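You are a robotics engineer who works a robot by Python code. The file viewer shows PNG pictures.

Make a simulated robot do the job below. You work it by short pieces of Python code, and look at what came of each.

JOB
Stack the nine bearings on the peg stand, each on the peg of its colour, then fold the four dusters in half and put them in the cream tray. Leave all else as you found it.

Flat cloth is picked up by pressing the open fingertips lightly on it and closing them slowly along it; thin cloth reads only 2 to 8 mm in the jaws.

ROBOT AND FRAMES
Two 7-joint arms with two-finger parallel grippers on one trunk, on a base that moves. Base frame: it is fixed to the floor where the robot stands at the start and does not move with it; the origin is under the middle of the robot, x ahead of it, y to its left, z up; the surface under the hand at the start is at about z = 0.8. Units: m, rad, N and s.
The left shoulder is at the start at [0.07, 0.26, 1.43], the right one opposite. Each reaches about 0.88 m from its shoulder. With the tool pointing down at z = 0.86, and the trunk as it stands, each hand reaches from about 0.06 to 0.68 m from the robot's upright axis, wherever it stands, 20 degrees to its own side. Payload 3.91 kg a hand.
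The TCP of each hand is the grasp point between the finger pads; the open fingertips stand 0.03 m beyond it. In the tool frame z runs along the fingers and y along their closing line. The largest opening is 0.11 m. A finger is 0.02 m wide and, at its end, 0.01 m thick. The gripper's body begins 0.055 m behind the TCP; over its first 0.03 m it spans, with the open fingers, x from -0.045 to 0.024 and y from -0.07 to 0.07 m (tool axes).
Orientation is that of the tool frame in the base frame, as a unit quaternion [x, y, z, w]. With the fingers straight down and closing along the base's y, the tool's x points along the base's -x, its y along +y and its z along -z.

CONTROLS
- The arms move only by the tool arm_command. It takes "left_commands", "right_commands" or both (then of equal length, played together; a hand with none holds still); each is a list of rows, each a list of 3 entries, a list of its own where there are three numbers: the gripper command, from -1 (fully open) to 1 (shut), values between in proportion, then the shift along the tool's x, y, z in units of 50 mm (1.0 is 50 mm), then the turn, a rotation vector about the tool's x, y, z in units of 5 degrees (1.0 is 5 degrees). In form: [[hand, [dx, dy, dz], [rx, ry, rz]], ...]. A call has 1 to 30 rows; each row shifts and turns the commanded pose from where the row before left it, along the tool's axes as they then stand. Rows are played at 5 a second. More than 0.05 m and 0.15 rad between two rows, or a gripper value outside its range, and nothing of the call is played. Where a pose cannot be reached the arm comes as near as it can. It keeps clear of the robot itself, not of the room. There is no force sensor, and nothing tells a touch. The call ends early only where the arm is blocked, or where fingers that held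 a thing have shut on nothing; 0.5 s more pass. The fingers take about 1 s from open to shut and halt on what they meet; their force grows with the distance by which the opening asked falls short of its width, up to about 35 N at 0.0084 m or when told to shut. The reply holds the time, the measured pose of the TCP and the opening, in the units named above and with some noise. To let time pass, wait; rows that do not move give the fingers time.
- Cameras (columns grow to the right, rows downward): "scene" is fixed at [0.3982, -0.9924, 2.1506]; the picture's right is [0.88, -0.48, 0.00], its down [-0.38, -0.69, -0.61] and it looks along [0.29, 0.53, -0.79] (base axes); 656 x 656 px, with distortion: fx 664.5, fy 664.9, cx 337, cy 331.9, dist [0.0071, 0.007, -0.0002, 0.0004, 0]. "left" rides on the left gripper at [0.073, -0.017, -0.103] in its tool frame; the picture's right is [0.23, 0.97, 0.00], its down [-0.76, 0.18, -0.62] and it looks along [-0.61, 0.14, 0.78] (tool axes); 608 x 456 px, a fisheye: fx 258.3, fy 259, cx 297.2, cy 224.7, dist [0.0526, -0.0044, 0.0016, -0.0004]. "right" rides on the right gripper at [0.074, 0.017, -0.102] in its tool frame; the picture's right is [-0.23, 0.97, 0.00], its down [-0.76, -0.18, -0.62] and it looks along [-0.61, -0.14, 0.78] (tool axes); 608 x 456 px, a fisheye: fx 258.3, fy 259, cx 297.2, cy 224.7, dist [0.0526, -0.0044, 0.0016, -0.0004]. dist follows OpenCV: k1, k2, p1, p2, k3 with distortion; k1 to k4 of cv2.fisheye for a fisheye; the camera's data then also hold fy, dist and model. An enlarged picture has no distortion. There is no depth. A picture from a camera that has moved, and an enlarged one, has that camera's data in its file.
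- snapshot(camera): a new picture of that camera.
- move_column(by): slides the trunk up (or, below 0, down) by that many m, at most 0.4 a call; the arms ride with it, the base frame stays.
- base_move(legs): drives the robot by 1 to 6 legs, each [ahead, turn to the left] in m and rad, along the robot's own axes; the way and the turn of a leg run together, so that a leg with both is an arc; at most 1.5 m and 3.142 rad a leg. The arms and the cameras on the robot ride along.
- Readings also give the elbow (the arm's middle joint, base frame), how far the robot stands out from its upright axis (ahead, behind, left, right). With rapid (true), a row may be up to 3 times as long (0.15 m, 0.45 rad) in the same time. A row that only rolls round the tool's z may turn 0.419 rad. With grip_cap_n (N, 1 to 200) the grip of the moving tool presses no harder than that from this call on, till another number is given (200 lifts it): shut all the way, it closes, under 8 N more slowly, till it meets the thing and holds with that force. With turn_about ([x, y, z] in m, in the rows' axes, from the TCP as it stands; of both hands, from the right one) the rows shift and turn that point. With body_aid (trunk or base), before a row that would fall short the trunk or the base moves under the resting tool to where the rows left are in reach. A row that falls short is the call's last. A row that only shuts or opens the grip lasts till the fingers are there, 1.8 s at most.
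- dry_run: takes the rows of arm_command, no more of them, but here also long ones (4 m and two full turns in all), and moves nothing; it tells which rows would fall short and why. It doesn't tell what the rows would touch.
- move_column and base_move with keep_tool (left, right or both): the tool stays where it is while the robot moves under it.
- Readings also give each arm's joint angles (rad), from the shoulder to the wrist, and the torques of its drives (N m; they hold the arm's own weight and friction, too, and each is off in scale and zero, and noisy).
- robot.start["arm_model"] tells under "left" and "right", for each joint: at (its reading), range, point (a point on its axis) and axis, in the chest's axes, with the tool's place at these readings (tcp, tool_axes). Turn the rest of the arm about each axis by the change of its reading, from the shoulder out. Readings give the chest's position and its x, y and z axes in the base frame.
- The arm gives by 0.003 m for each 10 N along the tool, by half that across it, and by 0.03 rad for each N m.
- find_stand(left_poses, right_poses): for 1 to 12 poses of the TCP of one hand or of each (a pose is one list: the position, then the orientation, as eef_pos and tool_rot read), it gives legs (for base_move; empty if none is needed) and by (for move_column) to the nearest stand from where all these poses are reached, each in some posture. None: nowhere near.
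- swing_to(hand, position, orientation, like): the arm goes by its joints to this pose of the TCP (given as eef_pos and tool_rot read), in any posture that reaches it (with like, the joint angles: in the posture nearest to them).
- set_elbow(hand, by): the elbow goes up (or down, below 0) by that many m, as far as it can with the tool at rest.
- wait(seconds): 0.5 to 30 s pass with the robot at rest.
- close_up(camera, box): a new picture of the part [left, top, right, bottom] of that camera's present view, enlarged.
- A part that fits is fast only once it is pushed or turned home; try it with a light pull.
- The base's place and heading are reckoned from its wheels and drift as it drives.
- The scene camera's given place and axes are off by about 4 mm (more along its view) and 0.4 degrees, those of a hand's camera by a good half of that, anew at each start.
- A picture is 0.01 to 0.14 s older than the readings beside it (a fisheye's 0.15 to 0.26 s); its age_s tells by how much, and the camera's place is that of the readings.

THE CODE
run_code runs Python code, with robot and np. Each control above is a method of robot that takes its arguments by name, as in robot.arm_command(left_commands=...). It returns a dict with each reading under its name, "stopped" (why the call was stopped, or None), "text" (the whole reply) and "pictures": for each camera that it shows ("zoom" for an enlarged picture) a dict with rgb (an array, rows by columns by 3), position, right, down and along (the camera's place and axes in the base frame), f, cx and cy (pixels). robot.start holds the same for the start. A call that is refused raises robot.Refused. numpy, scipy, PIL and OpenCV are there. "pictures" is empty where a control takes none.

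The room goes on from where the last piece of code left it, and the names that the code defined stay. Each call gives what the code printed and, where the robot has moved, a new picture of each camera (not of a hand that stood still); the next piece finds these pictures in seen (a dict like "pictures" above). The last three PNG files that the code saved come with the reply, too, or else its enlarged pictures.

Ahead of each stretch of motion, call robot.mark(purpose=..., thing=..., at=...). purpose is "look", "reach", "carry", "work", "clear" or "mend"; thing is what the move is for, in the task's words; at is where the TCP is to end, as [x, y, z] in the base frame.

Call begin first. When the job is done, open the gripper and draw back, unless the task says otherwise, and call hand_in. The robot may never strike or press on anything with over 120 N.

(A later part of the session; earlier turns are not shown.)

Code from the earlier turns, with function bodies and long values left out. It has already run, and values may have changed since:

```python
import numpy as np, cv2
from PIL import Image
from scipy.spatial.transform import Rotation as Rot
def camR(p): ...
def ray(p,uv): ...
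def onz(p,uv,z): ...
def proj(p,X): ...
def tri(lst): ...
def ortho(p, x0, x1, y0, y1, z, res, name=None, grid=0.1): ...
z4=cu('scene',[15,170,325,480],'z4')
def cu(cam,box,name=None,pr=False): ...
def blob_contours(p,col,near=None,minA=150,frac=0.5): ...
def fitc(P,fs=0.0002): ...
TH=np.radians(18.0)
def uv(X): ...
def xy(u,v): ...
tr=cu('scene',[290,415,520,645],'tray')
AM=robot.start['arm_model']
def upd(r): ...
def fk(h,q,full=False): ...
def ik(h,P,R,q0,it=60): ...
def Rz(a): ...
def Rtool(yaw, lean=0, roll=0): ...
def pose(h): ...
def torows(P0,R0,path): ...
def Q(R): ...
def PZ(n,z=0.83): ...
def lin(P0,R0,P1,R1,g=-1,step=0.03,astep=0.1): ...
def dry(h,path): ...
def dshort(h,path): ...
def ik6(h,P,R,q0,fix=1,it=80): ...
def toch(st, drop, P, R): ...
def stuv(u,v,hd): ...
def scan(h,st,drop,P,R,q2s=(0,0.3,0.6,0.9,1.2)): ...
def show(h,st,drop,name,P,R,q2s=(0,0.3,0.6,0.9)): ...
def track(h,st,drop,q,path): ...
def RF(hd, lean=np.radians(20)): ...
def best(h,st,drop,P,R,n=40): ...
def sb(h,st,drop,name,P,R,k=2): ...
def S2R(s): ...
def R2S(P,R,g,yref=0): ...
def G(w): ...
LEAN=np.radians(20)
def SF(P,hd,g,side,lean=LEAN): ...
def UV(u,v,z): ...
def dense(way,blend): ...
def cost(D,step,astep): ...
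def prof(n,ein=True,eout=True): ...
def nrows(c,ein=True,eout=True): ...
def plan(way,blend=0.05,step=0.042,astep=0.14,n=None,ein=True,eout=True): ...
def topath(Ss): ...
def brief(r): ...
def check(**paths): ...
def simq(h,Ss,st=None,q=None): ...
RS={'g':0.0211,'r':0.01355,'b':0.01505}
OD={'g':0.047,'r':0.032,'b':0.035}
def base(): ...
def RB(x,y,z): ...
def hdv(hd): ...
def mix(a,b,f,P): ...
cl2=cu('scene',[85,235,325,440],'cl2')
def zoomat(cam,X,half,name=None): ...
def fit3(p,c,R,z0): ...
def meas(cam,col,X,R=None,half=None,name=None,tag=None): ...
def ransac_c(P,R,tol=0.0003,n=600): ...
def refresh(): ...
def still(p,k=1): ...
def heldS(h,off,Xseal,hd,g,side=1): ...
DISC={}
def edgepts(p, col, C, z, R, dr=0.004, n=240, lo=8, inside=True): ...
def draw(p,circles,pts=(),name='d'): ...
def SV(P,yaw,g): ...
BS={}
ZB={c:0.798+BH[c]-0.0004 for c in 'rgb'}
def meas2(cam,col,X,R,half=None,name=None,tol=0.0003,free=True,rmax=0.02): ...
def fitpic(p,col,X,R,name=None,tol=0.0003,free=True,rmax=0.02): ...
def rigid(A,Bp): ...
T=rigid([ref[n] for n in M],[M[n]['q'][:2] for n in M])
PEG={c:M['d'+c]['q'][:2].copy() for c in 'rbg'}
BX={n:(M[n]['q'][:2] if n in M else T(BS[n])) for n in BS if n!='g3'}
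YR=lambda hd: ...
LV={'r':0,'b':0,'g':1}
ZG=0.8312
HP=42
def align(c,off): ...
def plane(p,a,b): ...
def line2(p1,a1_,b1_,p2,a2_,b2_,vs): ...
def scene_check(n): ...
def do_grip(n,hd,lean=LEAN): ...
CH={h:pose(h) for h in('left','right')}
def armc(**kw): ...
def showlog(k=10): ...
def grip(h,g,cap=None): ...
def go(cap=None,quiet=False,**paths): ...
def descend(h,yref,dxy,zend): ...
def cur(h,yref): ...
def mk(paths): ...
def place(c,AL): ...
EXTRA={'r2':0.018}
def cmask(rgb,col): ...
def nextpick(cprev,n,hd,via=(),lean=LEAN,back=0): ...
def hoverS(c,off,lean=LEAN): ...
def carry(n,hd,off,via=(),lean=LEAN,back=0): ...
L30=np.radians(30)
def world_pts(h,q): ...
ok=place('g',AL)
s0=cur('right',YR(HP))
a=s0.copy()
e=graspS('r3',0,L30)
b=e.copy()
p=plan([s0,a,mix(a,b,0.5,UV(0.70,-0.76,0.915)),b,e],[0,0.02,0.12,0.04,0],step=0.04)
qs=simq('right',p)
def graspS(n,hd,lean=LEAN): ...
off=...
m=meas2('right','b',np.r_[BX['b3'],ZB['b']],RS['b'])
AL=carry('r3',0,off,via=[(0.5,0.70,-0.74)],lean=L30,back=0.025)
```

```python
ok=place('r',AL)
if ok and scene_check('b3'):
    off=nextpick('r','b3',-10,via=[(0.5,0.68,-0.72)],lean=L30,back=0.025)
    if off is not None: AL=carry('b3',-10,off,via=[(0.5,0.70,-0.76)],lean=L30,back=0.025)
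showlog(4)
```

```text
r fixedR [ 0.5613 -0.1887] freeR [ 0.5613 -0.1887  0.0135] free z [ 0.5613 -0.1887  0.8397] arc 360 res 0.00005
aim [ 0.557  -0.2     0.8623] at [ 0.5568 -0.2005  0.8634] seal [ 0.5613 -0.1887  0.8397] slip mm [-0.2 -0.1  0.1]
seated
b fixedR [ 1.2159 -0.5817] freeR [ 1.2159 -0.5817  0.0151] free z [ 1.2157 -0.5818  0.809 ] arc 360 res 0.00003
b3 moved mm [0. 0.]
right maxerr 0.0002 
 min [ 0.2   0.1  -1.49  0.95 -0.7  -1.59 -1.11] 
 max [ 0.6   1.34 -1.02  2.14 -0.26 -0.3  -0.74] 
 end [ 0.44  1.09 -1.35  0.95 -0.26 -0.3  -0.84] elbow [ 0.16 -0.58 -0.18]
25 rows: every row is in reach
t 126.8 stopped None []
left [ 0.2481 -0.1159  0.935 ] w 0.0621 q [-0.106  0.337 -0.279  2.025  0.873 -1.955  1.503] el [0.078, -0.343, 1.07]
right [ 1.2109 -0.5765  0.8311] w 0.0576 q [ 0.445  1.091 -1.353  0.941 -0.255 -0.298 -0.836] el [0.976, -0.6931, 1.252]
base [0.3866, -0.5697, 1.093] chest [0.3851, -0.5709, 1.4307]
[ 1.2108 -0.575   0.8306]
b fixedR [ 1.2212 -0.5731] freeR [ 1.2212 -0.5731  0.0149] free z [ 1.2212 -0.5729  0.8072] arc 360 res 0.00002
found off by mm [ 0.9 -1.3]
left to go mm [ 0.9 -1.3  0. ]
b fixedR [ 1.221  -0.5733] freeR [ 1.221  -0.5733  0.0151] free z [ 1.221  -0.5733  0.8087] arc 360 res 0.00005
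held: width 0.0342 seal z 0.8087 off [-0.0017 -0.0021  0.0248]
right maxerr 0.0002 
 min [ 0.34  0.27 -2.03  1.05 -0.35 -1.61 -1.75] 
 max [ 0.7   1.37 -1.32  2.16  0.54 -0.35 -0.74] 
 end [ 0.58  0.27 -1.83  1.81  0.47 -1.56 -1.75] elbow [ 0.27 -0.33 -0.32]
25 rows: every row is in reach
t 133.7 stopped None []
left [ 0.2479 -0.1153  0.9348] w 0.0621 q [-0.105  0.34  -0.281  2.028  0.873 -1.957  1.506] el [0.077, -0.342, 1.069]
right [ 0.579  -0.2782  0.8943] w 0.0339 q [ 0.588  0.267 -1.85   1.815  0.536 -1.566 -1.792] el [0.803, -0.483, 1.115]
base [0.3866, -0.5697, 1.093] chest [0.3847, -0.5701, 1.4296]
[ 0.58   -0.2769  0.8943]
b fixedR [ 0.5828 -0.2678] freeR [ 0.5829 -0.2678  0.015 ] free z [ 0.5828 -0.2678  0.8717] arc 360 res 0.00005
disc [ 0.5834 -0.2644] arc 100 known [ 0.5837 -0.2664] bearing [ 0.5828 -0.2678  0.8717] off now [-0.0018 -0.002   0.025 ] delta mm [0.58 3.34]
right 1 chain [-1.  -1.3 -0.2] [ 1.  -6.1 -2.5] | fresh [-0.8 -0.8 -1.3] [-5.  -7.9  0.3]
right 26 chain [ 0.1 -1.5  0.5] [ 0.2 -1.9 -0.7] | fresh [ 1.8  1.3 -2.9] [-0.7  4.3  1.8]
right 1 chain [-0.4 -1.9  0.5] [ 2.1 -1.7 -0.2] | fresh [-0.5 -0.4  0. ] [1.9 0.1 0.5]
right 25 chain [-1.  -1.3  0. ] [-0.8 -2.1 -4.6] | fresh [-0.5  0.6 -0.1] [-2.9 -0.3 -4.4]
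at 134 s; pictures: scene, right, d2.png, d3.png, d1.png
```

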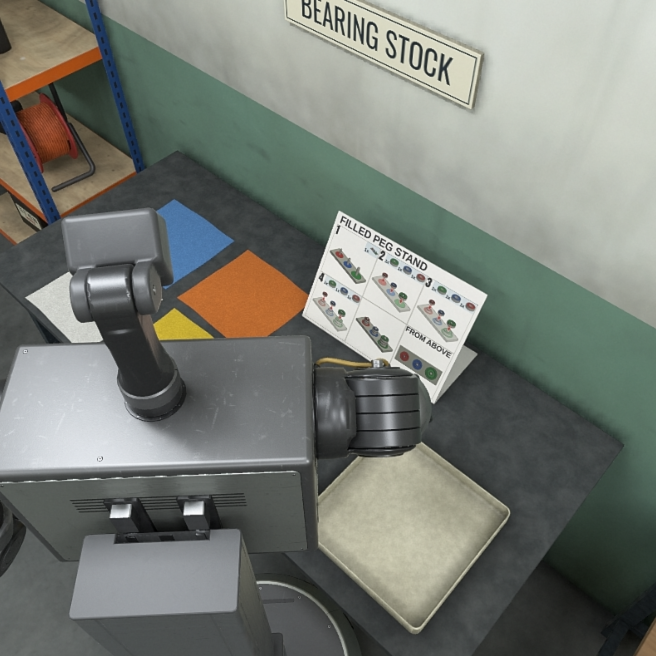

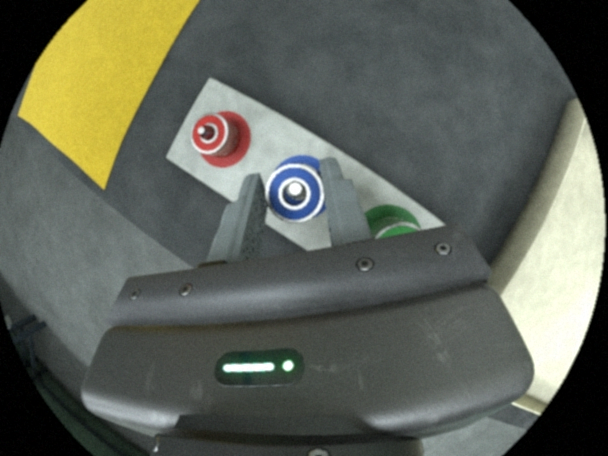

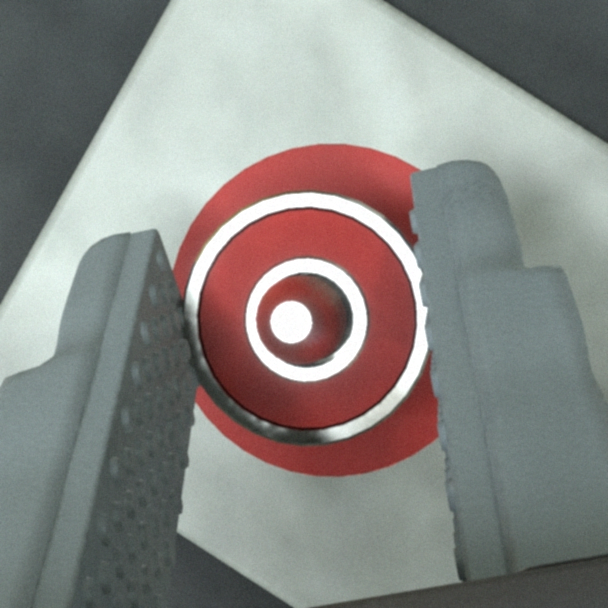

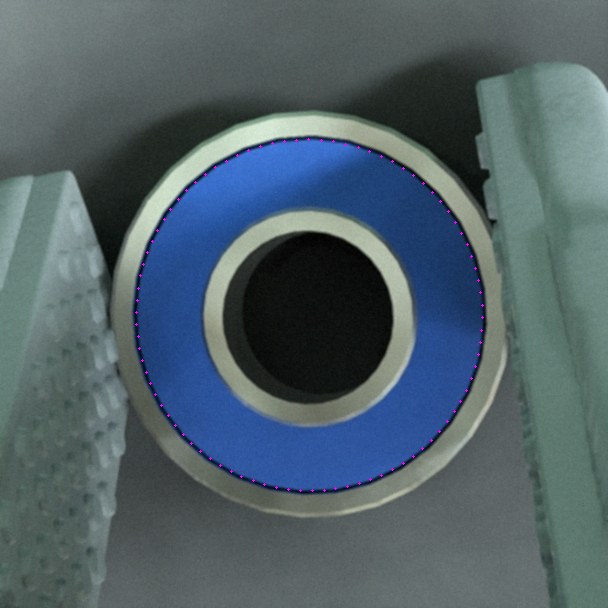

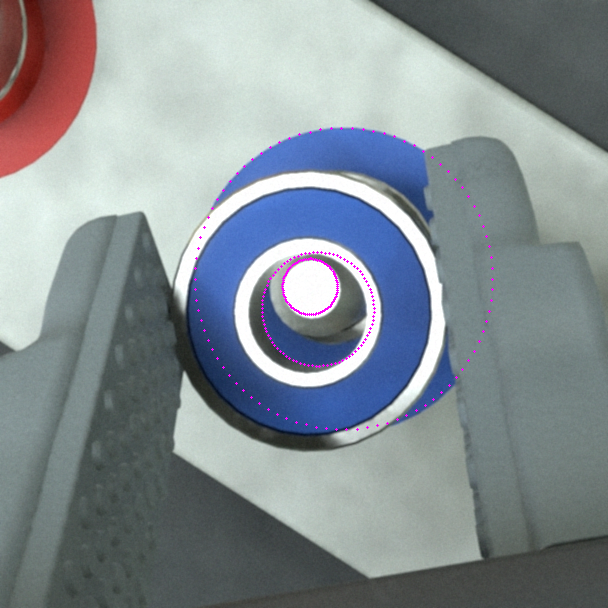

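```python
ok=place('b',AL); print(LV)
ZC=0.7995
CL={}
CL['yellow']=onz(cl2,[(217,579),(436,399),(244,247),(26,404)],ZC)
CL['orange']=np.array([onz(cl2,(433,373),ZC),[0,0,0],onz(z4,(492,168),ZC),onz(cl2,(250,218),ZC)])
CL['white']=onz(z4,[(141,389),(312,273),(191,169),(21,271)],ZC)
CL['blue']=onz(z4,[(319,251),(464,149),(337,61),(192,153)],ZC)
CL['orange'][1]=CL['orange'][0]+CL['orange'][2]-CL['orange'][3]
for k,v in CL.items():
    print(k,uv(v).round(3).tolist(),'sides',[round(float(np.linalg.norm(v[i]-v[(i+1)%4])),3) for i in range(4)],'centre',uv(v.mean(0)))
print('tray rim',uv(onz(tr,[(297,22),(629,277),(359,612),(20,299)],0.835)))
t1=cu('scene',[385,590,445,650],'d3')
```

```text
b fixedR [ 0.5837 -0.265 ] freeR [ 0.5837 -0.265   0.015 ] free z [ 0.5836 -0.265   0.8428] arc 360 res 0.00005
aim [ 0.5806 -0.2735  0.8646] at [ 0.5798 -0.2752  0.8653] seal [ 0.5836 -0.265   0.8428] slip mm [ 0.  -0.2  0.1]
seated
{'r': 3, 'b': 3, 'g': 3}
yellow [[0.351, -0.259], [0.602, -0.256], [0.595, 0.012], [0.345, 0.01]] sides [0.25, 0.268, 0.25, 0.269] centre [ 0.4731 -0.1236]
orange [[0.619, -0.233], [0.869, -0.239], [0.872, 0.031], [0.622, 0.037]] sides [0.25, 0.27, 0.25, 0.27] centre [ 0.7454 -0.101 ]
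white [[0.343, 0.062], [0.593, 0.059], [0.595, 0.323], [0.344, 0.329]] sides [0.25, 0.264, 0.251, 0.267] centre [0.4685 0.1932]
blue [[0.621, 0.082], [0.87, 0.085], [0.864, 0.351], [0.613, 0.347]] sides [0.248, 0.266, 0.25, 0.266] centre [0.7421 0.2164]
tray rim [[ 0.7102 -0.6449]
 [ 0.7134 -0.9567]
 [ 0.4021 -0.9579]
 [ 0.3998 -0.6467]]
at 135 s; pictures: scene, right, d2.png, d3.png
```

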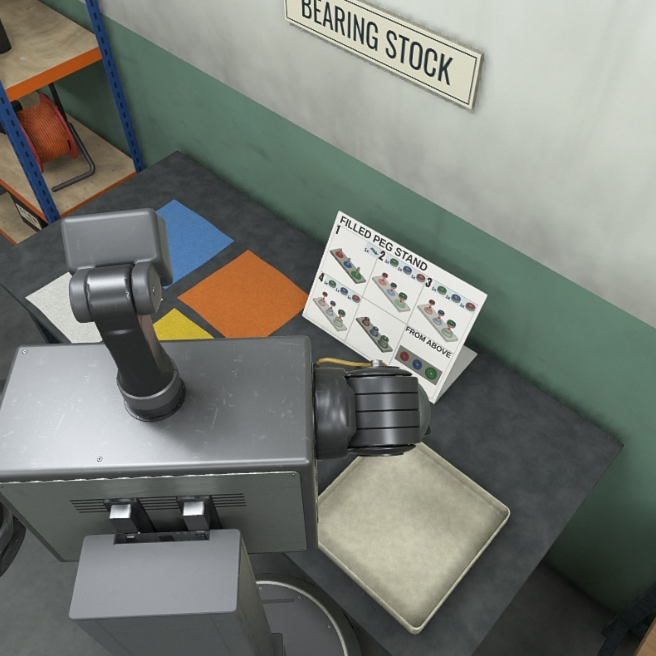

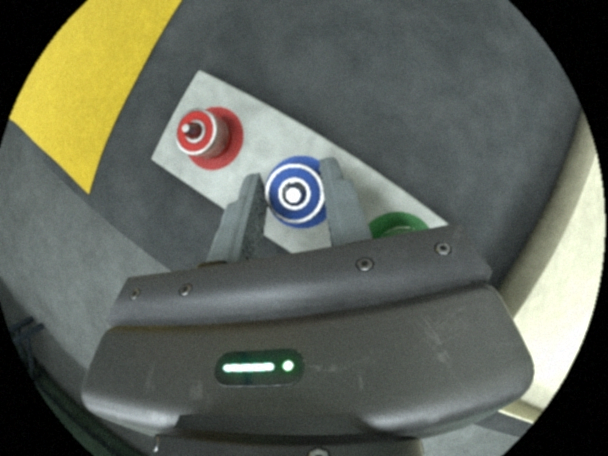

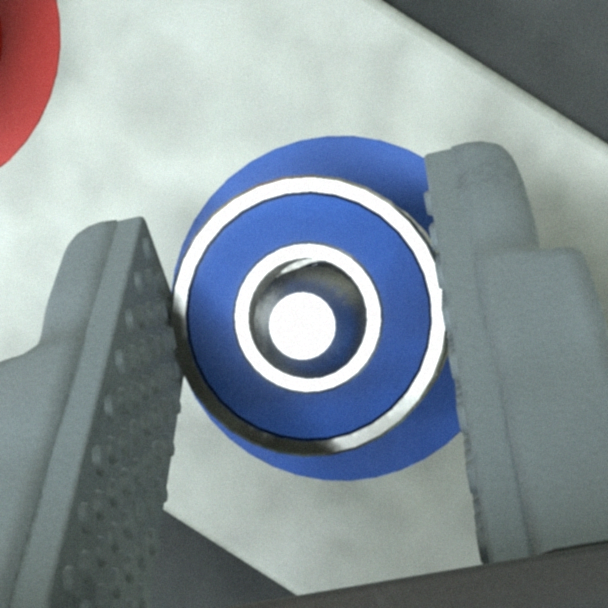

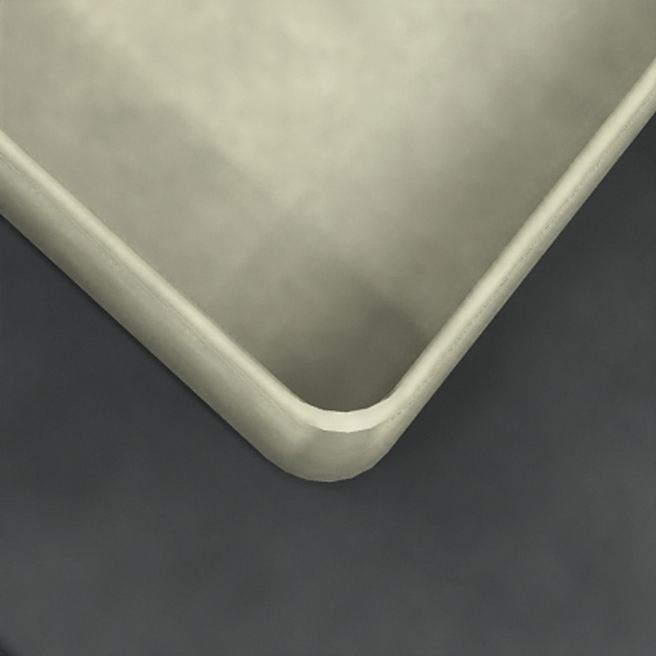

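```python
def nullwalk(h,Pc,Rc,q,n=60,ds=0.08):
    rg=np.array(AM[h]['range']); out=[q.copy()]
    for sg in (1,-1):
        qq=q.copy(); prev=None; seq=[]
        for _ in range(n):
            p,r,pts,ax=fk(h,qq,True); J=np.vstack([np.cross(ax,p-pts).T,0.3*ax.T]); nv=np.linalg.svd(J)[2][-1]
            if prev is None: nv=nv*sg
            elif nv@prev<0: nv=-nv
            prev=nv; q2=qq+ds*nv
            if (q2<rg[:,0]+0.04).any() or (q2>rg[:,1]-0.04).any(): break
            q2,e=ik(h,Pc,Rc,q2)
            if e>1e-3: break
            qq=q2; seq.append(qq.copy())
        out=out+seq if sg==1 else seq[::-1]+out
    return np.array(out)
def family(h,Pc,Rc,k=5):
    rg=np.array(AM[h]['range']); rs_=np.random.RandomState(0); sol=None; bm=-1
    for i in range(14):
        q0=np.array([rs_.uniform(0,1),rs_.uniform(0,1),rs_.uniform(-1.5,0),rs_.uniform(1,2),rs_.uniform(-1,1),-1.2,rs_.uniform(-2.5,2.5)])
        q,e=ik(h,Pc,Rc,q0); m=np.minimum(q-rg[:,0],rg[:,1]-q).min()
        if e<1e-3 and m>bm: sol,bm=q,m
    if sol is None: print('  none'); return None
    W=nullwalk(h,Pc,Rc,sol)
    for q in W[np.linspace(0,len(W)-1,k).astype(int)]:
        print('  ',q.round(2),'el',fk(h,q,True)[2][3].round(2),'m%.2f'%np.minimum(q-rg[:,0],rg[:,1]-q).min())
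    return W
for P in [(0.45,-0.1,1.0),(0.45,-0.1,0.83),(0.33,-0.1,0.84),(0.33,-0.1,0.97)]:
    print(P); family('right',np.array(P)-[0,0,1.43],Rtool(np.pi/2),6)
```

```text
(0.45, -0.1, 1.0)
   [ 1.7  -0.   -2.49  1.78 -0.64 -0.04  1.7 ] el [ 0.45 -0.24  0.02] m0.07
   [ 1.63  0.07 -2.36  1.77 -0.79 -0.08  1.64] el [ 0.45 -0.27  0.  ] m0.21
   [ 1.56  0.14 -2.21  1.76 -0.94 -0.12  1.58] el [ 0.45 -0.29 -0.02] m0.35
   [ 1.45  0.2  -2.01  1.73 -1.13 -0.19  1.51] el [ 0.44 -0.31 -0.06] m0.34
   [ 1.35  0.24 -1.86  1.71 -1.26 -0.25  1.46] el [ 0.43 -0.32 -0.09] m0.20
   [ 1.23  0.26 -1.65  1.68 -1.44 -0.35  1.41] el [ 0.42 -0.33 -0.13] m0.03
(0.45, -0.1, 0.83)
   [ 0.26 -0.35 -0.2   1.12  1.2  -1.27 -2.46] el [ 0.19 -0.12 -0.33] m0.05
   [ 0.19 -0.12 -0.44  1.3   0.47 -1.51 -1.58] el [ 0.17 -0.2  -0.36] m0.28
   [ 0.23 -0.04 -0.33  1.29 -0.54 -1.51 -0.69] el [ 0.18 -0.23 -0.36] m0.36
   [ 0.48  0.09 -0.67  1.1  -1.24 -1.19  0.23] el [ 0.27 -0.28 -0.32] m0.22
   [ 0.88  0.19 -1.58  1.15 -1.12 -0.55  0.84] el [ 0.36 -0.3  -0.24] m0.35
   [ 1.25 -0.03 -2.49  1.28 -0.62 -0.08  1.42] el [ 0.42 -0.23 -0.14] m0.07
(0.33, -0.1, 0.84)
   [ 0.07  0.01 -0.89  1.55  1.41 -1.63 -2.09] el [ 0.12 -0.24 -0.38] m0.06
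   [-0.01  0.06 -0.79  1.64  0.87 -1.62 -1.65] el [ 0.09 -0.26 -0.38] m0.39
   [-0.06  0.06 -0.64  1.69  0.3  -1.61 -1.23] el [ 0.07 -0.26 -0.38] m0.40
   [-0.08  0.03 -0.47  1.69 -0.27 -1.61 -0.83] el [ 0.07 -0.26 -0.38] m0.40
   [-0.06 -0.02 -0.32  1.65 -0.83 -1.61 -0.42] el [ 0.08 -0.24 -0.38] m0.39
   [ 0.01 -0.07 -0.21  1.56 -1.38 -1.63  0.02] el [ 0.1  -0.23 -0.38] m0.09
(0.33, -0.1, 0.97)
   [ 1.15  0.23 -1.82  2.02 -1.44 -0.52  1.8 ] el [ 0.41 -0.32 -0.16] m0.03
   [ 1.25  0.2  -1.97  2.03 -1.29 -0.48  1.83] el [ 0.42 -0.31 -0.13] m0.18
   [ 1.35  0.15 -2.12  2.04 -1.14 -0.45  1.85] el [ 0.44 -0.29 -0.1 ] m0.33
   [ 1.44  0.08 -2.26  2.05 -0.98 -0.42  1.89] el [ 0.44 -0.27 -0.07] m0.31
   [ 1.52  0.   -2.39  2.06 -0.83 -0.4   1.92] el [ 0.45 -0.24 -0.04] m0.17
   [ 1.59 -0.09 -2.52  2.06 -0.67 -0.37  1.96] el [ 0.45 -0.21 -0.02] m0.04
at 135 s; pictures: none, as the robot has not moved
```

```python
T2=rigid([DISC['r'],DISC['b'],DISC['g']]+[BS[n] for n in BX],[PEG['r'],PEG['b'],PEG['g']]+[BX[n] for n in BX])
def pair(C,nrm,roll,w,half=0.10,lyaw=+1):
    # C: midpoint of the two fingertip centres (world); nrm: world heading of the fold's normal (away from the robot)
    n=np.array([np.cos(nrm),np.sin(nrm),0]); l=np.array([-np.sin(nrm),np.cos(nrm),0]); out={}
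    for h,sg in(('left',1),('right',-1)):
        yaw=nrm+np.pi/2*(lyaw if h=='left' else 1)
        s=np.r_[0,0,0,yaw,roll*n[0],roll*n[1],G(w)]
        s[:3]=np.array(C)+sg*half*l-0.03*S2R(s)[:,2]; out[h]=s
    return out
def RBn(deg): return base()[2]+np.radians(deg)
def plan2(ways,blend=0.05,step=0.04,astep=0.13,ein=True,eout=True):
    # both hands on one common parameter, so that their distance keeps
    n=len(ways['left']); 
    def dense2():
        W=[np.r_[np.array(ways['left'][i]),np.array(ways['right'][i])] for i in range(n)]
        bl=[blend]*n if np.ndim(blend)==0 else blend
        ln=lambda a,b:max(np.linalg.norm((b-a)[:3]),np.linalg.norm((b-a)[7:10]),1e-6)
        pts=[W[0]]; seg=lambda a,b:[a+(b-a)*t for t in np.linspace(0,1,40)[1:]]
        for i in range(1,n-1):
            a,b,c=W[i-1],W[i],W[i+1]
            fa=min(0.5 if i>1 else 0.9,bl[i]/ln(a,b)); fc=min(0.5 if i<n-2 else 0.9,bl[i]/ln(b,c))
            p=b+(a-b)*fa; q=b+(c-b)*fc; pts+=seg(pts[-1],p)+[(1-t)**2*p+2*t*(1-t)*b+t*t*q for t in np.linspace(0,1,40)[1:]]
        return np.array(pts+seg(pts[-1],W[-1]))
    D=dense2(); c=np.r_[0,np.cumsum(np.maximum(np.diff(cost(D[:,:7],step,astep)),np.diff(cost(D[:,7:],step,astep))))]
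    k=nrows(c[-1],ein,eout); w=np.cumsum(prof(k,ein,eout)); t=w/w[-1]*c[-1]
    Z=np.stack([np.interp(t,c,D[:,j]) for j in range(14)],1)
    return {'left':Z[:,:7],'right':Z[:,7:]}
def W2(*states): return {h:[s[h] for s in states] for h in('left','right')}
def cur2(ref): return {h:cur(h,ref[h][3]) for h in('left','right')}
CH['left']=pose('left')
ROLL=np.radians(35)
for ly in (1,-1):
    ready=pair(RB(0.45,-0.098,0.895),RBn(25),0,0.06,lyaw=ly)
    s0={'left':cur('left',RBn(115)),'right':cur('right',YR(HP))}
    up={h:s0[h].copy() for h in s0}; up['right'][2]=0.925
    pin=pair(RB(0.45,-0.098,0.798),RBn(25),0,0.06,lyaw=ly)
    l1_=pair(RB(0.45,-0.098,0.86),RBn(25),0.15,0.06,lyaw=ly)
    top=pair(RB(0.52,-0.03,0.985),RBn(25),ROLL,0.06,lyaw=ly)
    far=pair(RB(0.55,0.05,0.93),RBn(25),ROLL,0.06,lyaw=ly)
    near=pair(RB(0.33,-0.06,0.82),RBn(25),ROLL,0.06,lyaw=ly)
    W=W2(s0,up,ready,pin,l1_,top,far,near)
    p=plan2(W,0.01)
    print('lyaw',ly)
    for h in p: simq(h,p[h])
    k=np.linspace(0,len(p['left'])-1,30).astype(int)
    check(left=p['left'][k],right=p['right'][k])
```

```text
rot deg -0.77 shift [0.0038 0.0157] res mm [[2.2, -1.5], [2.8, -2.4], [2.8, -0.6], [2.0, -1.8], [1.3, -1.5], [2.5, -1.2], [-0.7, -0.0], [-3.0, 0.8], [-2.5, 2.4], [-3.1, 3.4], [-4.2, 2.4]]
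lyaw 1
left maxerr 0.0002 
 min [-0.11 -0.19 -2.48  1.29  0.64 -1.96  1.5 ] 
 max [ 0.83  0.34 -0.28  2.03  1.42 -1.53  2.97] 
 end [ 0.62 -0.14 -2.48  1.43  1.42 -1.91  2.97] elbow [ 0.27  0.19 -0.32]
right maxerr 0.0008 
 min [-0.36 -0.37 -1.84  1.29 -0.41 -1.84 -2.66] 
 max [ 0.61  0.32  0.29  1.9   0.77 -0.92 -1.8 ] 
 end [-0.36 -0.36  0.29  1.82 -0.41 -0.92 -2.07] elbow [-0.03 -0.14 -0.35]
30 rows: left hand would fall short: row 13, 14, 27, 28, 29, 30 (row 13: the arm would meet the robot's body; short by 0.011 m and 0.0 rad; another posture of the arm reaches the last pose; with body_aid the robot looks for a place from which the rows are in reach)
lyaw -1
left maxerr 0.0002 
 min [-0.11 -0.15 -1.96  1.34 -0.06 -1.96 -0.43] 
 max [ 0.58  0.36 -0.28  2.03  0.88 -1.55  1.5 ] 
 end [ 0.52  0.09 -1.96  1.61  0.09 -1.77  0.67] elbow [ 0.25  0.26 -0.34]
right maxerr 0.0009 
 min [-0.36 -0.37 -1.84  1.3  -0.41 -1.84 -2.66] 
 max [ 0.61  0.32  0.29  1.9   0.77 -0.92 -1.8 ] 
 end [-0.36 -0.36  0.29  1.82 -0.41 -0.92 -2.07] elbow [-0.03 -0.14 -0.35]
30 rows: left hand would fall short: row 16, 17, 18, 19, 20, 23, 24 (row 16: the arm would meet the robot's body; short by 0.026 m and 0.244 rad; another posture of the arm reaches the last pose; with body_aid the robot looks for a place from which the rows are in reach)
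at 135 s; pictures: scene
```

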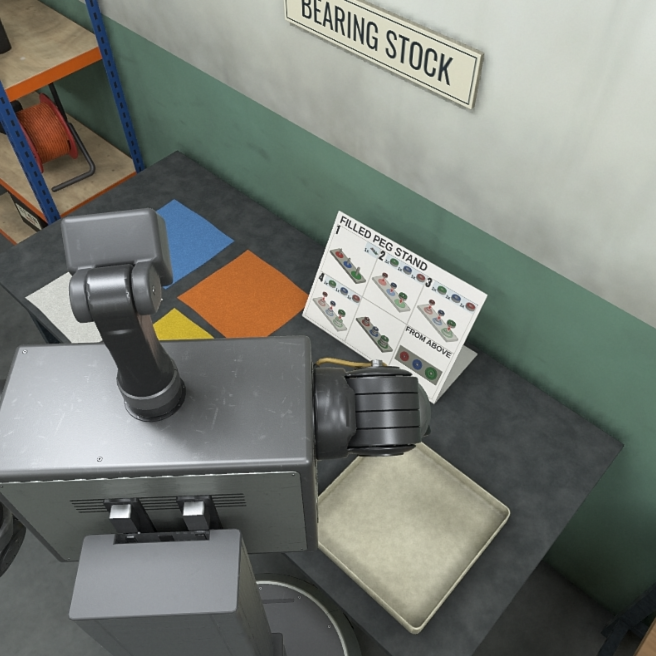

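```python
def margin(h,qs):
    qs=np.atleast_2d(qs); rg=np.array(AM[h]['range']).copy(); rg[1,0]=-0.16
    m=np.minimum(qs-rg[:,0],rg[:,1]-qs); m[:,5]=np.minimum(m[:,5],qs[:,5]+np.where(abs(qs[:,6])<0.7,1.88,2.0))
    return m.min(0)
def trackR(h,q,Ss):
    o=track(h,(0,0,0),0,q,topath(Ss)); return np.array([a[0] for a in o]),max(a[1] for a in o)
def cycle(px,pn,tn,ly,tx0=0.60,tx1=0.36,roll=ROLL):
    d=np.radians
    ready=pair((px,0,0.89),d(pn),0,0.06,lyaw=ly); pin=pair((px,0,0.798),d(pn),0,0.06,lyaw=ly)
    l1_=pair((px,0,0.86),d(pn),0.15,0.06,lyaw=ly); top=pair((0.52,0,0.985),d(tn),roll,0.06,lyaw=ly)
    far=pair((tx0,(tx0-0.48)*np.tan(d(tn)),0.94),d(tn),roll,0.06,lyaw=ly); near=pair((tx1,(tx1-0.48)*np.tan(d(tn)),0.82),d(tn),roll,0.06,lyaw=ly)
    up=pair((tx1,(tx1-0.48)*np.tan(d(tn)),0.89),d(tn),roll*0.7,0.06,lyaw=ly)
    return ready,plan2(W2(ready,pin,l1_,top,far,near,up,ready),0.01)
import time; t0=time.time()
for px,pn,tn in[(0.42,0,0),(0.42,-15,15)]:
  for h,ly in(('right',-1),('left',-1),('left',1)):
    ready,p=cycle(px,pn,tn,ly)
    Pc=ready[h][:3]-[0,0,1.43]; Rc=S2R(ready[h]); sgn=1 if (h=='left' and ly==1) else -1
    q,e=ik(h,Pc,Rc,[0.1,0.15,-0.6,1.7,0,-1.7,sgn*1.5]); Wn=nullwalk(h,Pc,Rc,q)
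    print(px,pn,tn,h,ly)
    for q in Wn[np.linspace(0,len(Wn)-1,7).astype(int)[1:-1]]:
        qs,e=trackR(h,q,p[h]); print('  start',q.round(2),'err %.3f'%e,'margin',margin(h,qs).round(2),'end',qs[-1].round(2))
print(time.time()-t0)
```

```text
0.42 0 0 right -1
  start [ 0.26  0.08 -0.84  1.65  0.9  -1.89 -1.63] err 0.095 margin [ 0.95 -0.21  1.33  0.62  0.03  0.02  0.03] end [ 0.39  0.12 -1.06  1.58  1.32 -1.98 -1.85]
  start [ 0.17  0.02 -0.63  1.7   0.45 -1.85 -1.39] err 0.000 margin [1.25 0.09 0.72 0.6  0.03 0.04 1.18] end [ 0.37  0.11 -1.02  1.6   1.25 -1.96 -1.82]
  start [ 0.11 -0.05 -0.43  1.71  0.   -1.84 -1.14] err 0.000 margin [1.23 0.11 0.63 0.56 0.49 0.13 1.47] end [ 0.22  0.06 -0.75  1.68  0.71 -1.87 -1.53]
  start [ 0.09 -0.13 -0.25  1.7  -0.39 -1.85 -0.93] err 0.000 margin [1.23 0.05 0.51 0.54 0.9  0.16 1.73] end [ 0.14 -0.01 -0.53  1.71  0.23 -1.84 -1.27]
  start [ 0.11 -0.24 -0.05  1.66 -0.83 -1.88 -0.69] err 0.000 margin [ 1.17 -0.04  0.47  0.53  0.63  0.06  1.95] end [ 0.1  -0.08 -0.36  1.71 -0.16 -1.84 -1.06]
0.42 0 0 left -1
  start [ 0.26  0.08 -0.84  1.65  0.9  -1.89 -1.63] err 0.095 margin [ 0.95 -0.21  1.33  0.62  0.03  0.02  0.03] end [ 0.39  0.12 -1.06  1.58  1.32 -1.98 -1.85]
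  start [ 0.17  0.02 -0.63  1.7   0.45 -1.85 -1.39] err 0.000 margin [1.25 0.09 0.72 0.6  0.03 0.04 1.18] end [ 0.36  0.11 -1.02  1.6   1.25 -1.96 -1.82]
  start [ 0.11 -0.05 -0.43  1.71  0.   -1.84 -1.14] err 0.000 margin [1.23 0.11 0.63 0.56 0.49 0.13 1.47] end [ 0.22  0.06 -0.75  1.68  0.71 -1.87 -1.53]
  start [ 0.09 -0.13 -0.25  1.7  -0.39 -1.85 -0.93] err 0.000 margin [1.22 0.05 0.51 0.54 0.9  0.16 1.73] end [ 0.14 -0.01 -0.53  1.71  0.24 -1.84 -1.27]
  start [ 0.11 -0.24 -0.05  1.66 -0.83 -1.88 -0.69] err 0.000 margin [ 1.17 -0.04  0.47  0.53  0.63  0.06  1.94] end [ 0.1  -0.08 -0.36  1.71 -0.15 -1.84 -1.06]
0.42 0 0 left 1
  start [ 0.26  0.08 -0.83  1.66  0.89 -1.89  1.51] err 0.591 margin [ 0.95 -0.21  1.34  0.4   0.03  0.17  1.3 ] end [ 0.47 -0.37  0.24  2.1   1.44 -0.   -0.82]
  start [ 0.17  0.02 -0.63  1.7   0.44 -1.85  1.76] err 0.000 margin [1.25 0.09 0.72 0.6  0.03 0.04 0.94] end [ 0.36  0.11 -1.02  1.6   1.25 -1.96  1.32]
  start [ 0.11 -0.05 -0.42  1.71 -0.01 -1.84  2.  ] err 0.000 margin [1.23 0.11 0.62 0.56 0.49 0.13 0.45] end [ 0.22  0.06 -0.74  1.68  0.7  -1.87  1.62]
  start [ 0.09 -0.13 -0.25  1.7  -0.39 -1.85  2.21] err 0.000 margin [1.23 0.05 0.52 0.54 0.85 0.16 0.03] end [ 0.15  0.   -0.56  1.71  0.3  -1.84  1.84]
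  start [ 0.11 -0.24 -0.05  1.66 -0.84 -1.88  2.46] err 0.000 margin [ 1.24 -0.04  0.52  0.54  0.63  0.16  0.03] end [ 0.15  0.   -0.56  1.71  0.3  -1.84  1.84]
0.42 -15 15 right -1
  start [ 0.21  0.11 -0.86  1.74  0.81 -1.89 -1.25] err 0.001 margin [ 0.8  -0.08  1.36  0.55  0.03  0.02  0.78] end [ 0.36  0.16 -1.12  1.68  1.27 -1.98 -1.47]
  start [ 0.13  0.05 -0.67  1.77  0.43 -1.86 -1.06] err 0.000 margin [0.89 0.07 1.71 0.53 0.67 0.11 1.33] end [ 0.21  0.11 -0.85  1.74  0.8  -1.89 -1.24]
  start [ 0.07 -0.02 -0.49  1.78  0.04 -1.85 -0.86] err 0.000 margin [1.06 0.14 1.69 0.51 1.12 0.15 1.79] end [ 0.09  0.01 -0.57  1.78  0.22 -1.85 -0.95]
  start [ 0.04 -0.11 -0.31  1.77 -0.34 -1.86 -0.67] err 0.000 margin [1.06 0.07 1.36 0.52 0.95 0.08 2.12] end [ 0.04 -0.09 -0.35  1.78 -0.26 -1.85 -0.71]
  start [ 0.03 -0.21 -0.12  1.75 -0.73 -1.88 -0.48] err 0.000 margin [ 1.08 -0.05  1.1   0.53  0.59 -0.    2.36] end [ 0.03 -0.21 -0.13  1.75 -0.71 -1.88 -0.48]
0.42 -15 15 left -1
  start [ 0.3   0.03 -0.79  1.56  0.91 -1.87 -1.97] err 0.003 margin [ 1.32 -0.01  0.22  0.67  0.03  0.04  0.78] end [ 0.42  0.06 -1.    1.47  1.36 -1.96 -2.23]
  start [ 0.23 -0.01 -0.6   1.61  0.47 -1.83 -1.7 ] err 0.000 margin [1.28 0.05 0.26 0.63 0.03 0.04 0.78] end [ 0.42  0.06 -1.    1.47  1.36 -1.96 -2.23]
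  start [ 0.18 -0.07 -0.41  1.63  0.02 -1.82 -1.44] err 0.000 margin [1.27 0.09 0.47 0.59 0.82 0.15 1.29] end [ 0.23 -0.01 -0.61  1.61  0.5  -1.83 -1.72]
  start [ 0.16 -0.15 -0.23  1.61 -0.43 -1.83 -1.17] err 0.000 margin [1.27 0.03 0.62 0.58 1.04 0.16 1.59] end [ 0.17 -0.08 -0.4   1.63 -0.01 -1.82 -1.42]
  start [ 0.18 -0.23 -0.04  1.56 -0.87 -1.86 -0.9 ] err 0.000 margin [ 1.22 -0.03  0.76  0.58  0.6   0.14  1.85] end [ 0.16 -0.15 -0.21  1.61 -0.45 -1.83 -1.15]
0.42 -15 15 left 1
  start [ 0.3   0.03 -0.78  1.56  0.91 -1.87  1.18] err 0.001 margin [ 1.32 -0.01  0.22  0.67  0.03  0.04  0.31] end [ 0.42  0.06 -1.    1.47  1.36 -1.96  0.91]
  start [ 0.22 -0.01 -0.6   1.61  0.46 -1.83  1.44] err 0.000 margin [1.28 0.05 0.26 0.63 0.03 0.04 0.23] end [ 0.42  0.06 -0.99  1.47  1.36 -1.96  0.92]
  start [ 0.18 -0.07 -0.41  1.63  0.01 -1.82  1.71] err 0.000 margin [1.27 0.09 0.35 0.6  0.42 0.13 0.03] end [ 0.3   0.03 -0.78  1.56  0.91 -1.87  1.18]
  start [ 0.16 -0.15 -0.22  1.61 -0.43 -1.83  1.98] err 0.000 margin [1.27 0.03 0.35 0.6  0.42 0.13 0.03] end [ 0.3   0.03 -0.78  1.56  0.91 -1.87  1.18]
  start [ 0.19 -0.23 -0.03  1.56 -0.88 -1.86  2.24] err 0.000 margin [ 1.3  -0.03  0.35  0.6   0.42  0.13  0.03] end [ 0.3   0.03 -0.78  1.56  0.91 -1.87  1.18]
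1.0139012336730957
at 135 s; pictures: none, as the robot has not moved
```

```python
def pair(C,nrm,roll,w,half=0.10):
    n=np.array([np.cos(nrm),np.sin(nrm),0]); l=np.array([-np.sin(nrm),np.cos(nrm),0]); out={}
    for h,sg in(('left',1),('right',-1)):
        s=np.r_[0,0,0,nrm-sg*np.pi/2,roll*n[0],roll*n[1],G(w)]
        s[:3]=np.array(C)+sg*half*l-0.03*S2R(s)[:,2]; out[h]=s
    return out
ready=pair(RB(0.42,0,0.89),RBn(-15),0,0.06)
s0={'left':cur('left',RBn(115)),'right':cur('right',YR(HP))}; s0['right'][6]=G(0.049)
print(s0,ready)
a=s0['right'].copy(); a[2]=0.925
pR=plan([s0['right'],a,ready['right']],0.02,step=0.035)
simq('right',pR)
for ln,ang,P in[(0.3,0,(0.42,0.24)),(0.3,-40,(0.42,0.24)),(0.2,-60,(0.40,0.24)),(0.3,30,(0.44,0.24))]:
    m=mix(s0['left'],ready['left'],0.3,RB(*P,0.92)); m[4:6]=ln*np.array([np.cos(RBn(ang)),np.sin(RBn(ang))])
    pL=plan([s0['left'],m,ready['left']],0.05); print(ln,ang,len(pL)); simq('left',pL)
lc=cu('left',[400,30,608,260],'d1')
```

```text
{'left': array([ 0.2479, -0.1157,  0.935 ,  3.1056, -0.002 , -0.002 , -0.1273]), 'right': array([ 0.5806, -0.2735,  0.8646,  4.1888,  0.2618,  0.4534,  0.1091])} {'left': array([ 0.5059, -0.1293,  0.92  , -0.7396,  0.    ,  0.    , -0.0909]), 'right': array([ 0.6536, -0.2641,  0.92  ,  2.402 ,  0.    ,  0.    , -0.0909])}
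right maxerr 0.0002 
 min [ 0.26  0.14 -1.83  1.71  0.51 -1.94 -1.81] 
 max [ 0.6   0.29 -1.02  1.9   1.1  -1.51 -1.39] 
 end [ 0.3   0.14 -1.02  1.71  1.1  -1.94 -1.39] elbow [ 0.2  -0.29 -0.36]
0.3 0 32
left maxerr 0.0002 
 min [-0.11 -0.14 -0.37  1.62 -0.37 -1.94 -1.2 ] 
 max [ 0.16  0.33 -0.25  2.03  0.87 -1.62  1.45] 
 end [ 0.16 -0.14 -0.25  1.62 -0.37 -1.83 -1.2 ] elbow [ 0.16  0.2  -0.36]
0.3 -40 32
left maxerr 0.0002 
 min [-0.11 -0.12 -0.3   1.62 -0.25 -1.95 -1.28] 
 max [ 0.16  0.32 -0.07  2.03  0.87 -1.68  1.44] 
 end [ 0.16 -0.12 -0.3   1.62 -0.25 -1.82 -1.28] elbow [ 0.16  0.21 -0.36]
0.2 -60 32
left maxerr 0.0002 
 min [-0.11 -0.11 -0.31  1.62 -0.22 -1.95 -1.29] 
 max [ 0.16  0.33 -0.16  2.03  0.87 -1.79  1.44] 
 end [ 0.16 -0.11 -0.31  1.62 -0.22 -1.82 -1.29] elbow [ 0.16  0.21 -0.36]
0.3 30 32
left maxerr 0.0002 
 min [-0.1  -0.16 -0.53  1.61 -0.47 -1.94 -1.15] 
 max [ 0.16  0.34 -0.21  2.03  0.86 -1.68  1.47] 
 end [ 0.16 -0.16 -0.21  1.61 -0.47 -1.83 -1.15] elbow [ 0.16  0.2  -0.36]
at 135 s; pictures: d1.png
```

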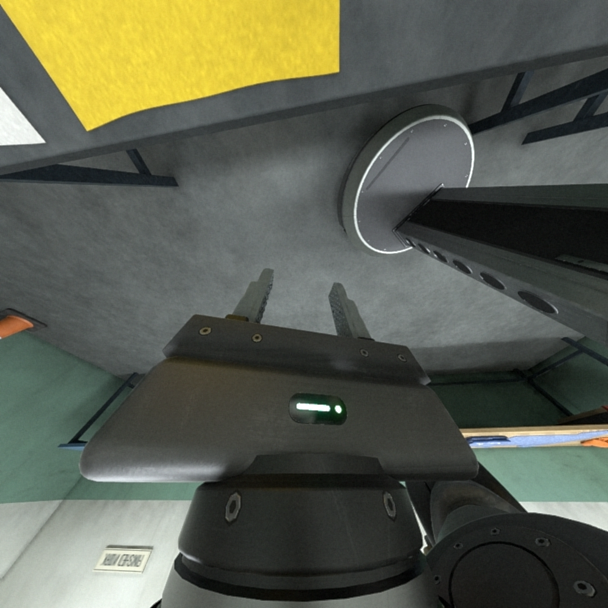

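```python
s0=cur('right',YR(HP)); s0[6]=G(0.049); a=s0.copy(); a[2]=0.925; a[6]=G(0.06)
robot.mark(purpose='clear',thing='blue bearing',at=list(map(float,a[:3])))
grip('right',s0[6],cap=200)
go(right=still(plan([s0,a],step=0.025),1))
stk=zoomat('right',np.r_[PEG['b'],0.84],120,'d1')
```

```text
t 137.4 stopped None []
left [ 0.2479 -0.1157  0.935 ] w 0.0621 q [-0.105  0.34  -0.283  2.028  0.871 -1.958  1.506] el [0.077, -0.342, 1.069]
right [ 0.5803 -0.2753  0.9254] w 0.0605 q [ 0.646  0.267 -1.876  1.906  0.593 -1.651 -1.829] el [0.811, -0.467, 1.126]
base [0.3866, -0.5697, 1.093] chest [0.3848, -0.5707, 1.4291]
at 137 s; pictures: scene, right, d1.png
```

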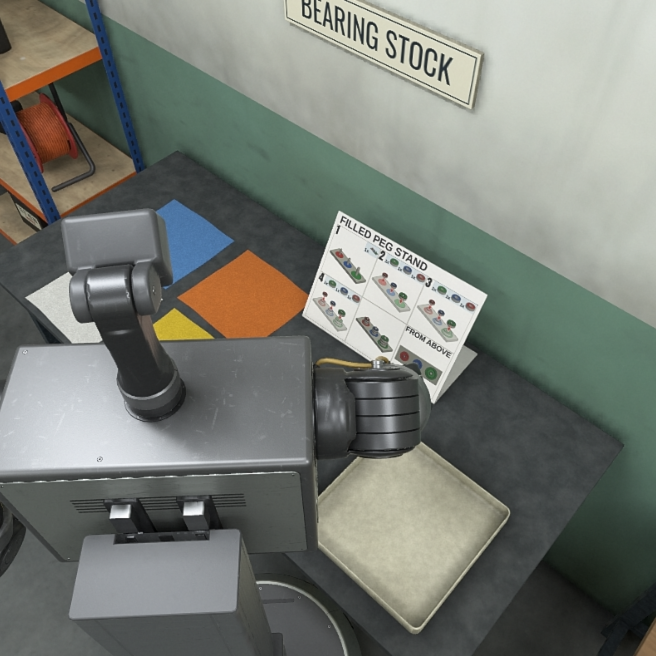

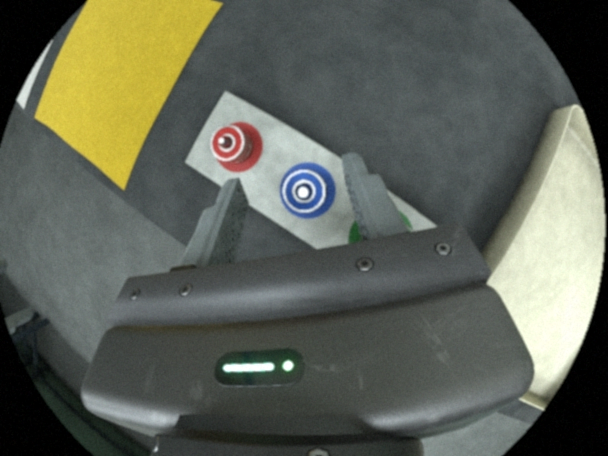

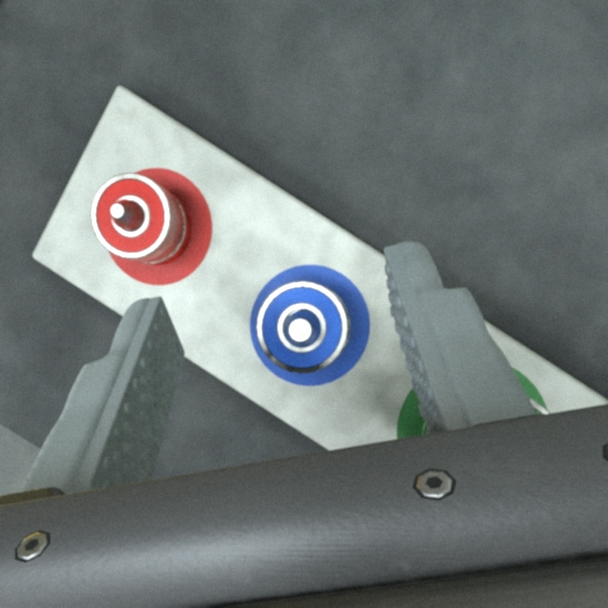

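```python
print('yellow odom by cam',uv(onz(seen['right'],[(124,190),(222,3),(35,120)],0.7995)),'by T',uv(T(CL['yellow'][:,:2])))
def buv(): b=base(); return np.r_[uv(b[:2]),np.degrees((b[2]-TH+np.pi)%(2*np.pi)-np.pi)]
def rebase():
    for h in CH: CH[h]=pose(h)
def bmove(legs):
    r=upd(robot.base_move(legs=[[float(a_),float(b_)] for a_,b_ in legs])); rebase()
    if r['stopped']: print(r['text'])
    print('t',r['t'],'base uv',buv()); return r
Cy=uv(T(CL['yellow'][:,:2].mean(0))); print(Cy)
tgt=Cy-0.42*np.array([np.cos(np.radians(15)),np.sin(np.radians(15))])
b=buv(); p1=b[:2]-0.14*np.array([np.cos(np.radians(b[2])),np.sin(np.radians(b[2]))])
d=tgt-p1; hd=np.degrees(np.arctan2(d[1],d[0])); print(tgt,p1,hd,np.linalg.norm(d))
robot.mark(purpose='reach',thing='yellow duster',at=list(map(float,UV(*Cy,0.83))))
r=bmove([[-0.14,0],[0,np.radians(hd-b[2])],[np.linalg.norm(d),0]])
QL={'left':[0.18,-0.05,-0.46,1.63,0.12,-1.82,-1.5],'right':[0.08,0.0,-0.53,1.78,0.12,-1.85,-0.9]}
def swing(h,s,like):
    r=upd(robot.swing_to(hand=h,position=list(map(float,s[:3])),orientation=Q(S2R(s)),like=list(map(float,like)))); CH[h]=pose(h)
    if r['stopped']: print(r['text'])
    return r
ready=pair(RB(0.42,0,0.89),RBn(-15),0,0.06)
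for h in('right','left'):
    try: r=swing(h,ready[h],QL[h])
    except robot.Refused as ex: print(h,'refused',ex)
brief(r)
```

```text
yellow odom by cam [[ 0.3628 -0.2366]
 [ 0.6146 -0.2356]
 [ 0.358   0.0283]] by T [[ 0.3627 -0.2391]
 [ 0.613  -0.2394]
 [ 0.6097  0.0289]
 [ 0.3596  0.03  ]]
[ 0.4863 -0.1049]
[ 0.0806 -0.2136] [ 0.092  -0.7596] 91.1983120871459 0.5461420285986746
t 144.0 base uv [ 0.0892 -0.2279 89.0858]
t 150.5 stopped None []
left [-0.0683  0.2089  0.9202] w 0.0621 q [ 0.188 -0.058 -0.456  1.625  0.12  -1.822 -1.499] el [-0.108, -0.096, 1.064]
right [0.1316 0.216  0.9198] w 0.0605 q [ 0.073 -0.009 -0.517  1.782  0.106 -1.848 -0.894] el [0.351, 0.001, 1.054]
base [0.1553, -0.1893, 1.869] chest [0.157, -0.1892, 1.4291]
at 151 s; pictures: scene, right, left
```

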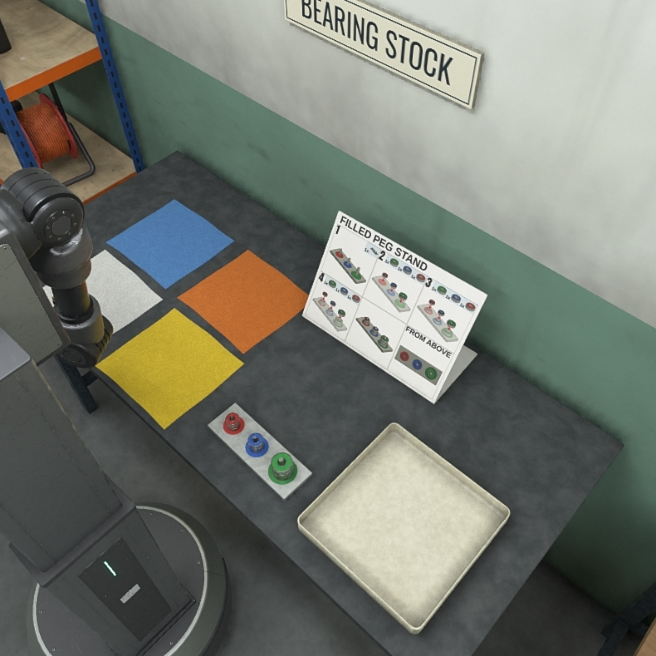

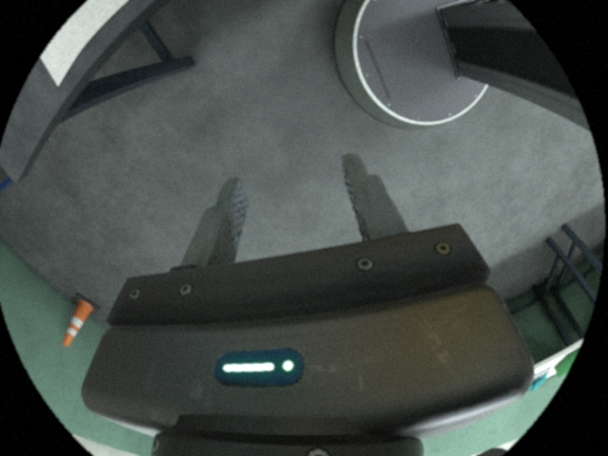

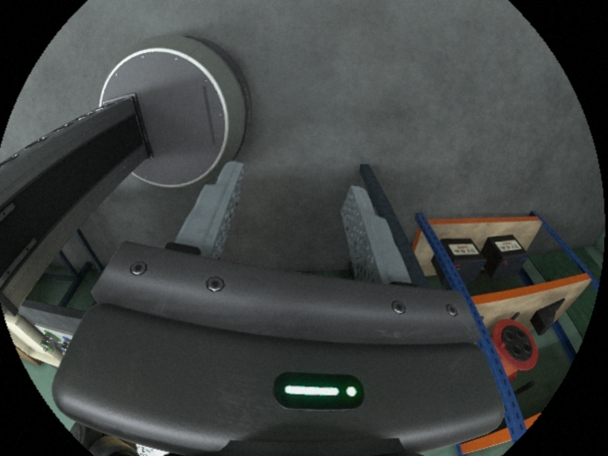

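```python
chk=cu('scene',[205,395,315,505],'d3')
robot.mark(purpose='reach',thing='yellow duster',at=list(map(float,UV(*Cy,0.83))))
b=buv(); r=bmove([[0,np.radians(16-b[2])]])
r=upd(robot.wait(seconds=0.5)); rebase(); print(buv())
PL=robot.snapshot(camera='left')['pictures']['left']; PR=robot.snapshot(camera='right')['pictures']['right']
def ouv(p,u0,u1,v0,v1,z,res=0.001,grid=0.05):
    us=np.arange(u1,u0,-res); vs=np.arange(v1,v0,-res); Ug,Vg=np.meshgrid(us,vs,indexing='ij')
    XY=xy(Ug.ravel(),Vg.ravel()).T
    q=proj(p,np.c_[XY,np.full(len(XY),z)]).astype(np.float32)
    im=cv2.remap(p['rgb'],q[:,0].reshape(Ug.shape),q[:,1].reshape(Ug.shape),cv2.INTER_CUBIC); raw=im.copy()
    if grid:
        for u in np.arange(np.ceil(u0/grid)*grid,u1,grid):
            r_=int(round((u1-u)/res)); cv2.line(im,(0,r_),(im.shape[1],r_),(255,0,255),1); cv2.putText(im,'%.2f'%u,(2,r_-2),0,0.4,(255,255,255),1)
        for v in np.arange(np.ceil(v0/grid)*grid,v1,grid):
            c=int(round((v1-v)/res)); cv2.line(im,(c,0),(c,im.shape[0]),(255,0,255),1); cv2.putText(im,'%.2f'%v,(c+2,12),0,0.35,(255,255,255),1)
        im=cv2.addWeighted(im,0.5,raw,0.5,0)
    return im
Image.fromarray(np.hstack([ouv(p,0.3,0.7,-0.32,0.1,0.8,0.0008) for p in(PL,PR)])).save('d1.png')
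```

```text
t 154.2 base uv [ 0.0933 -0.2276 17.9245]
[ 0.0934 -0.2275 17.9245]
at 155 s; pictures: scene, right, left, d3.png, d1.png
```

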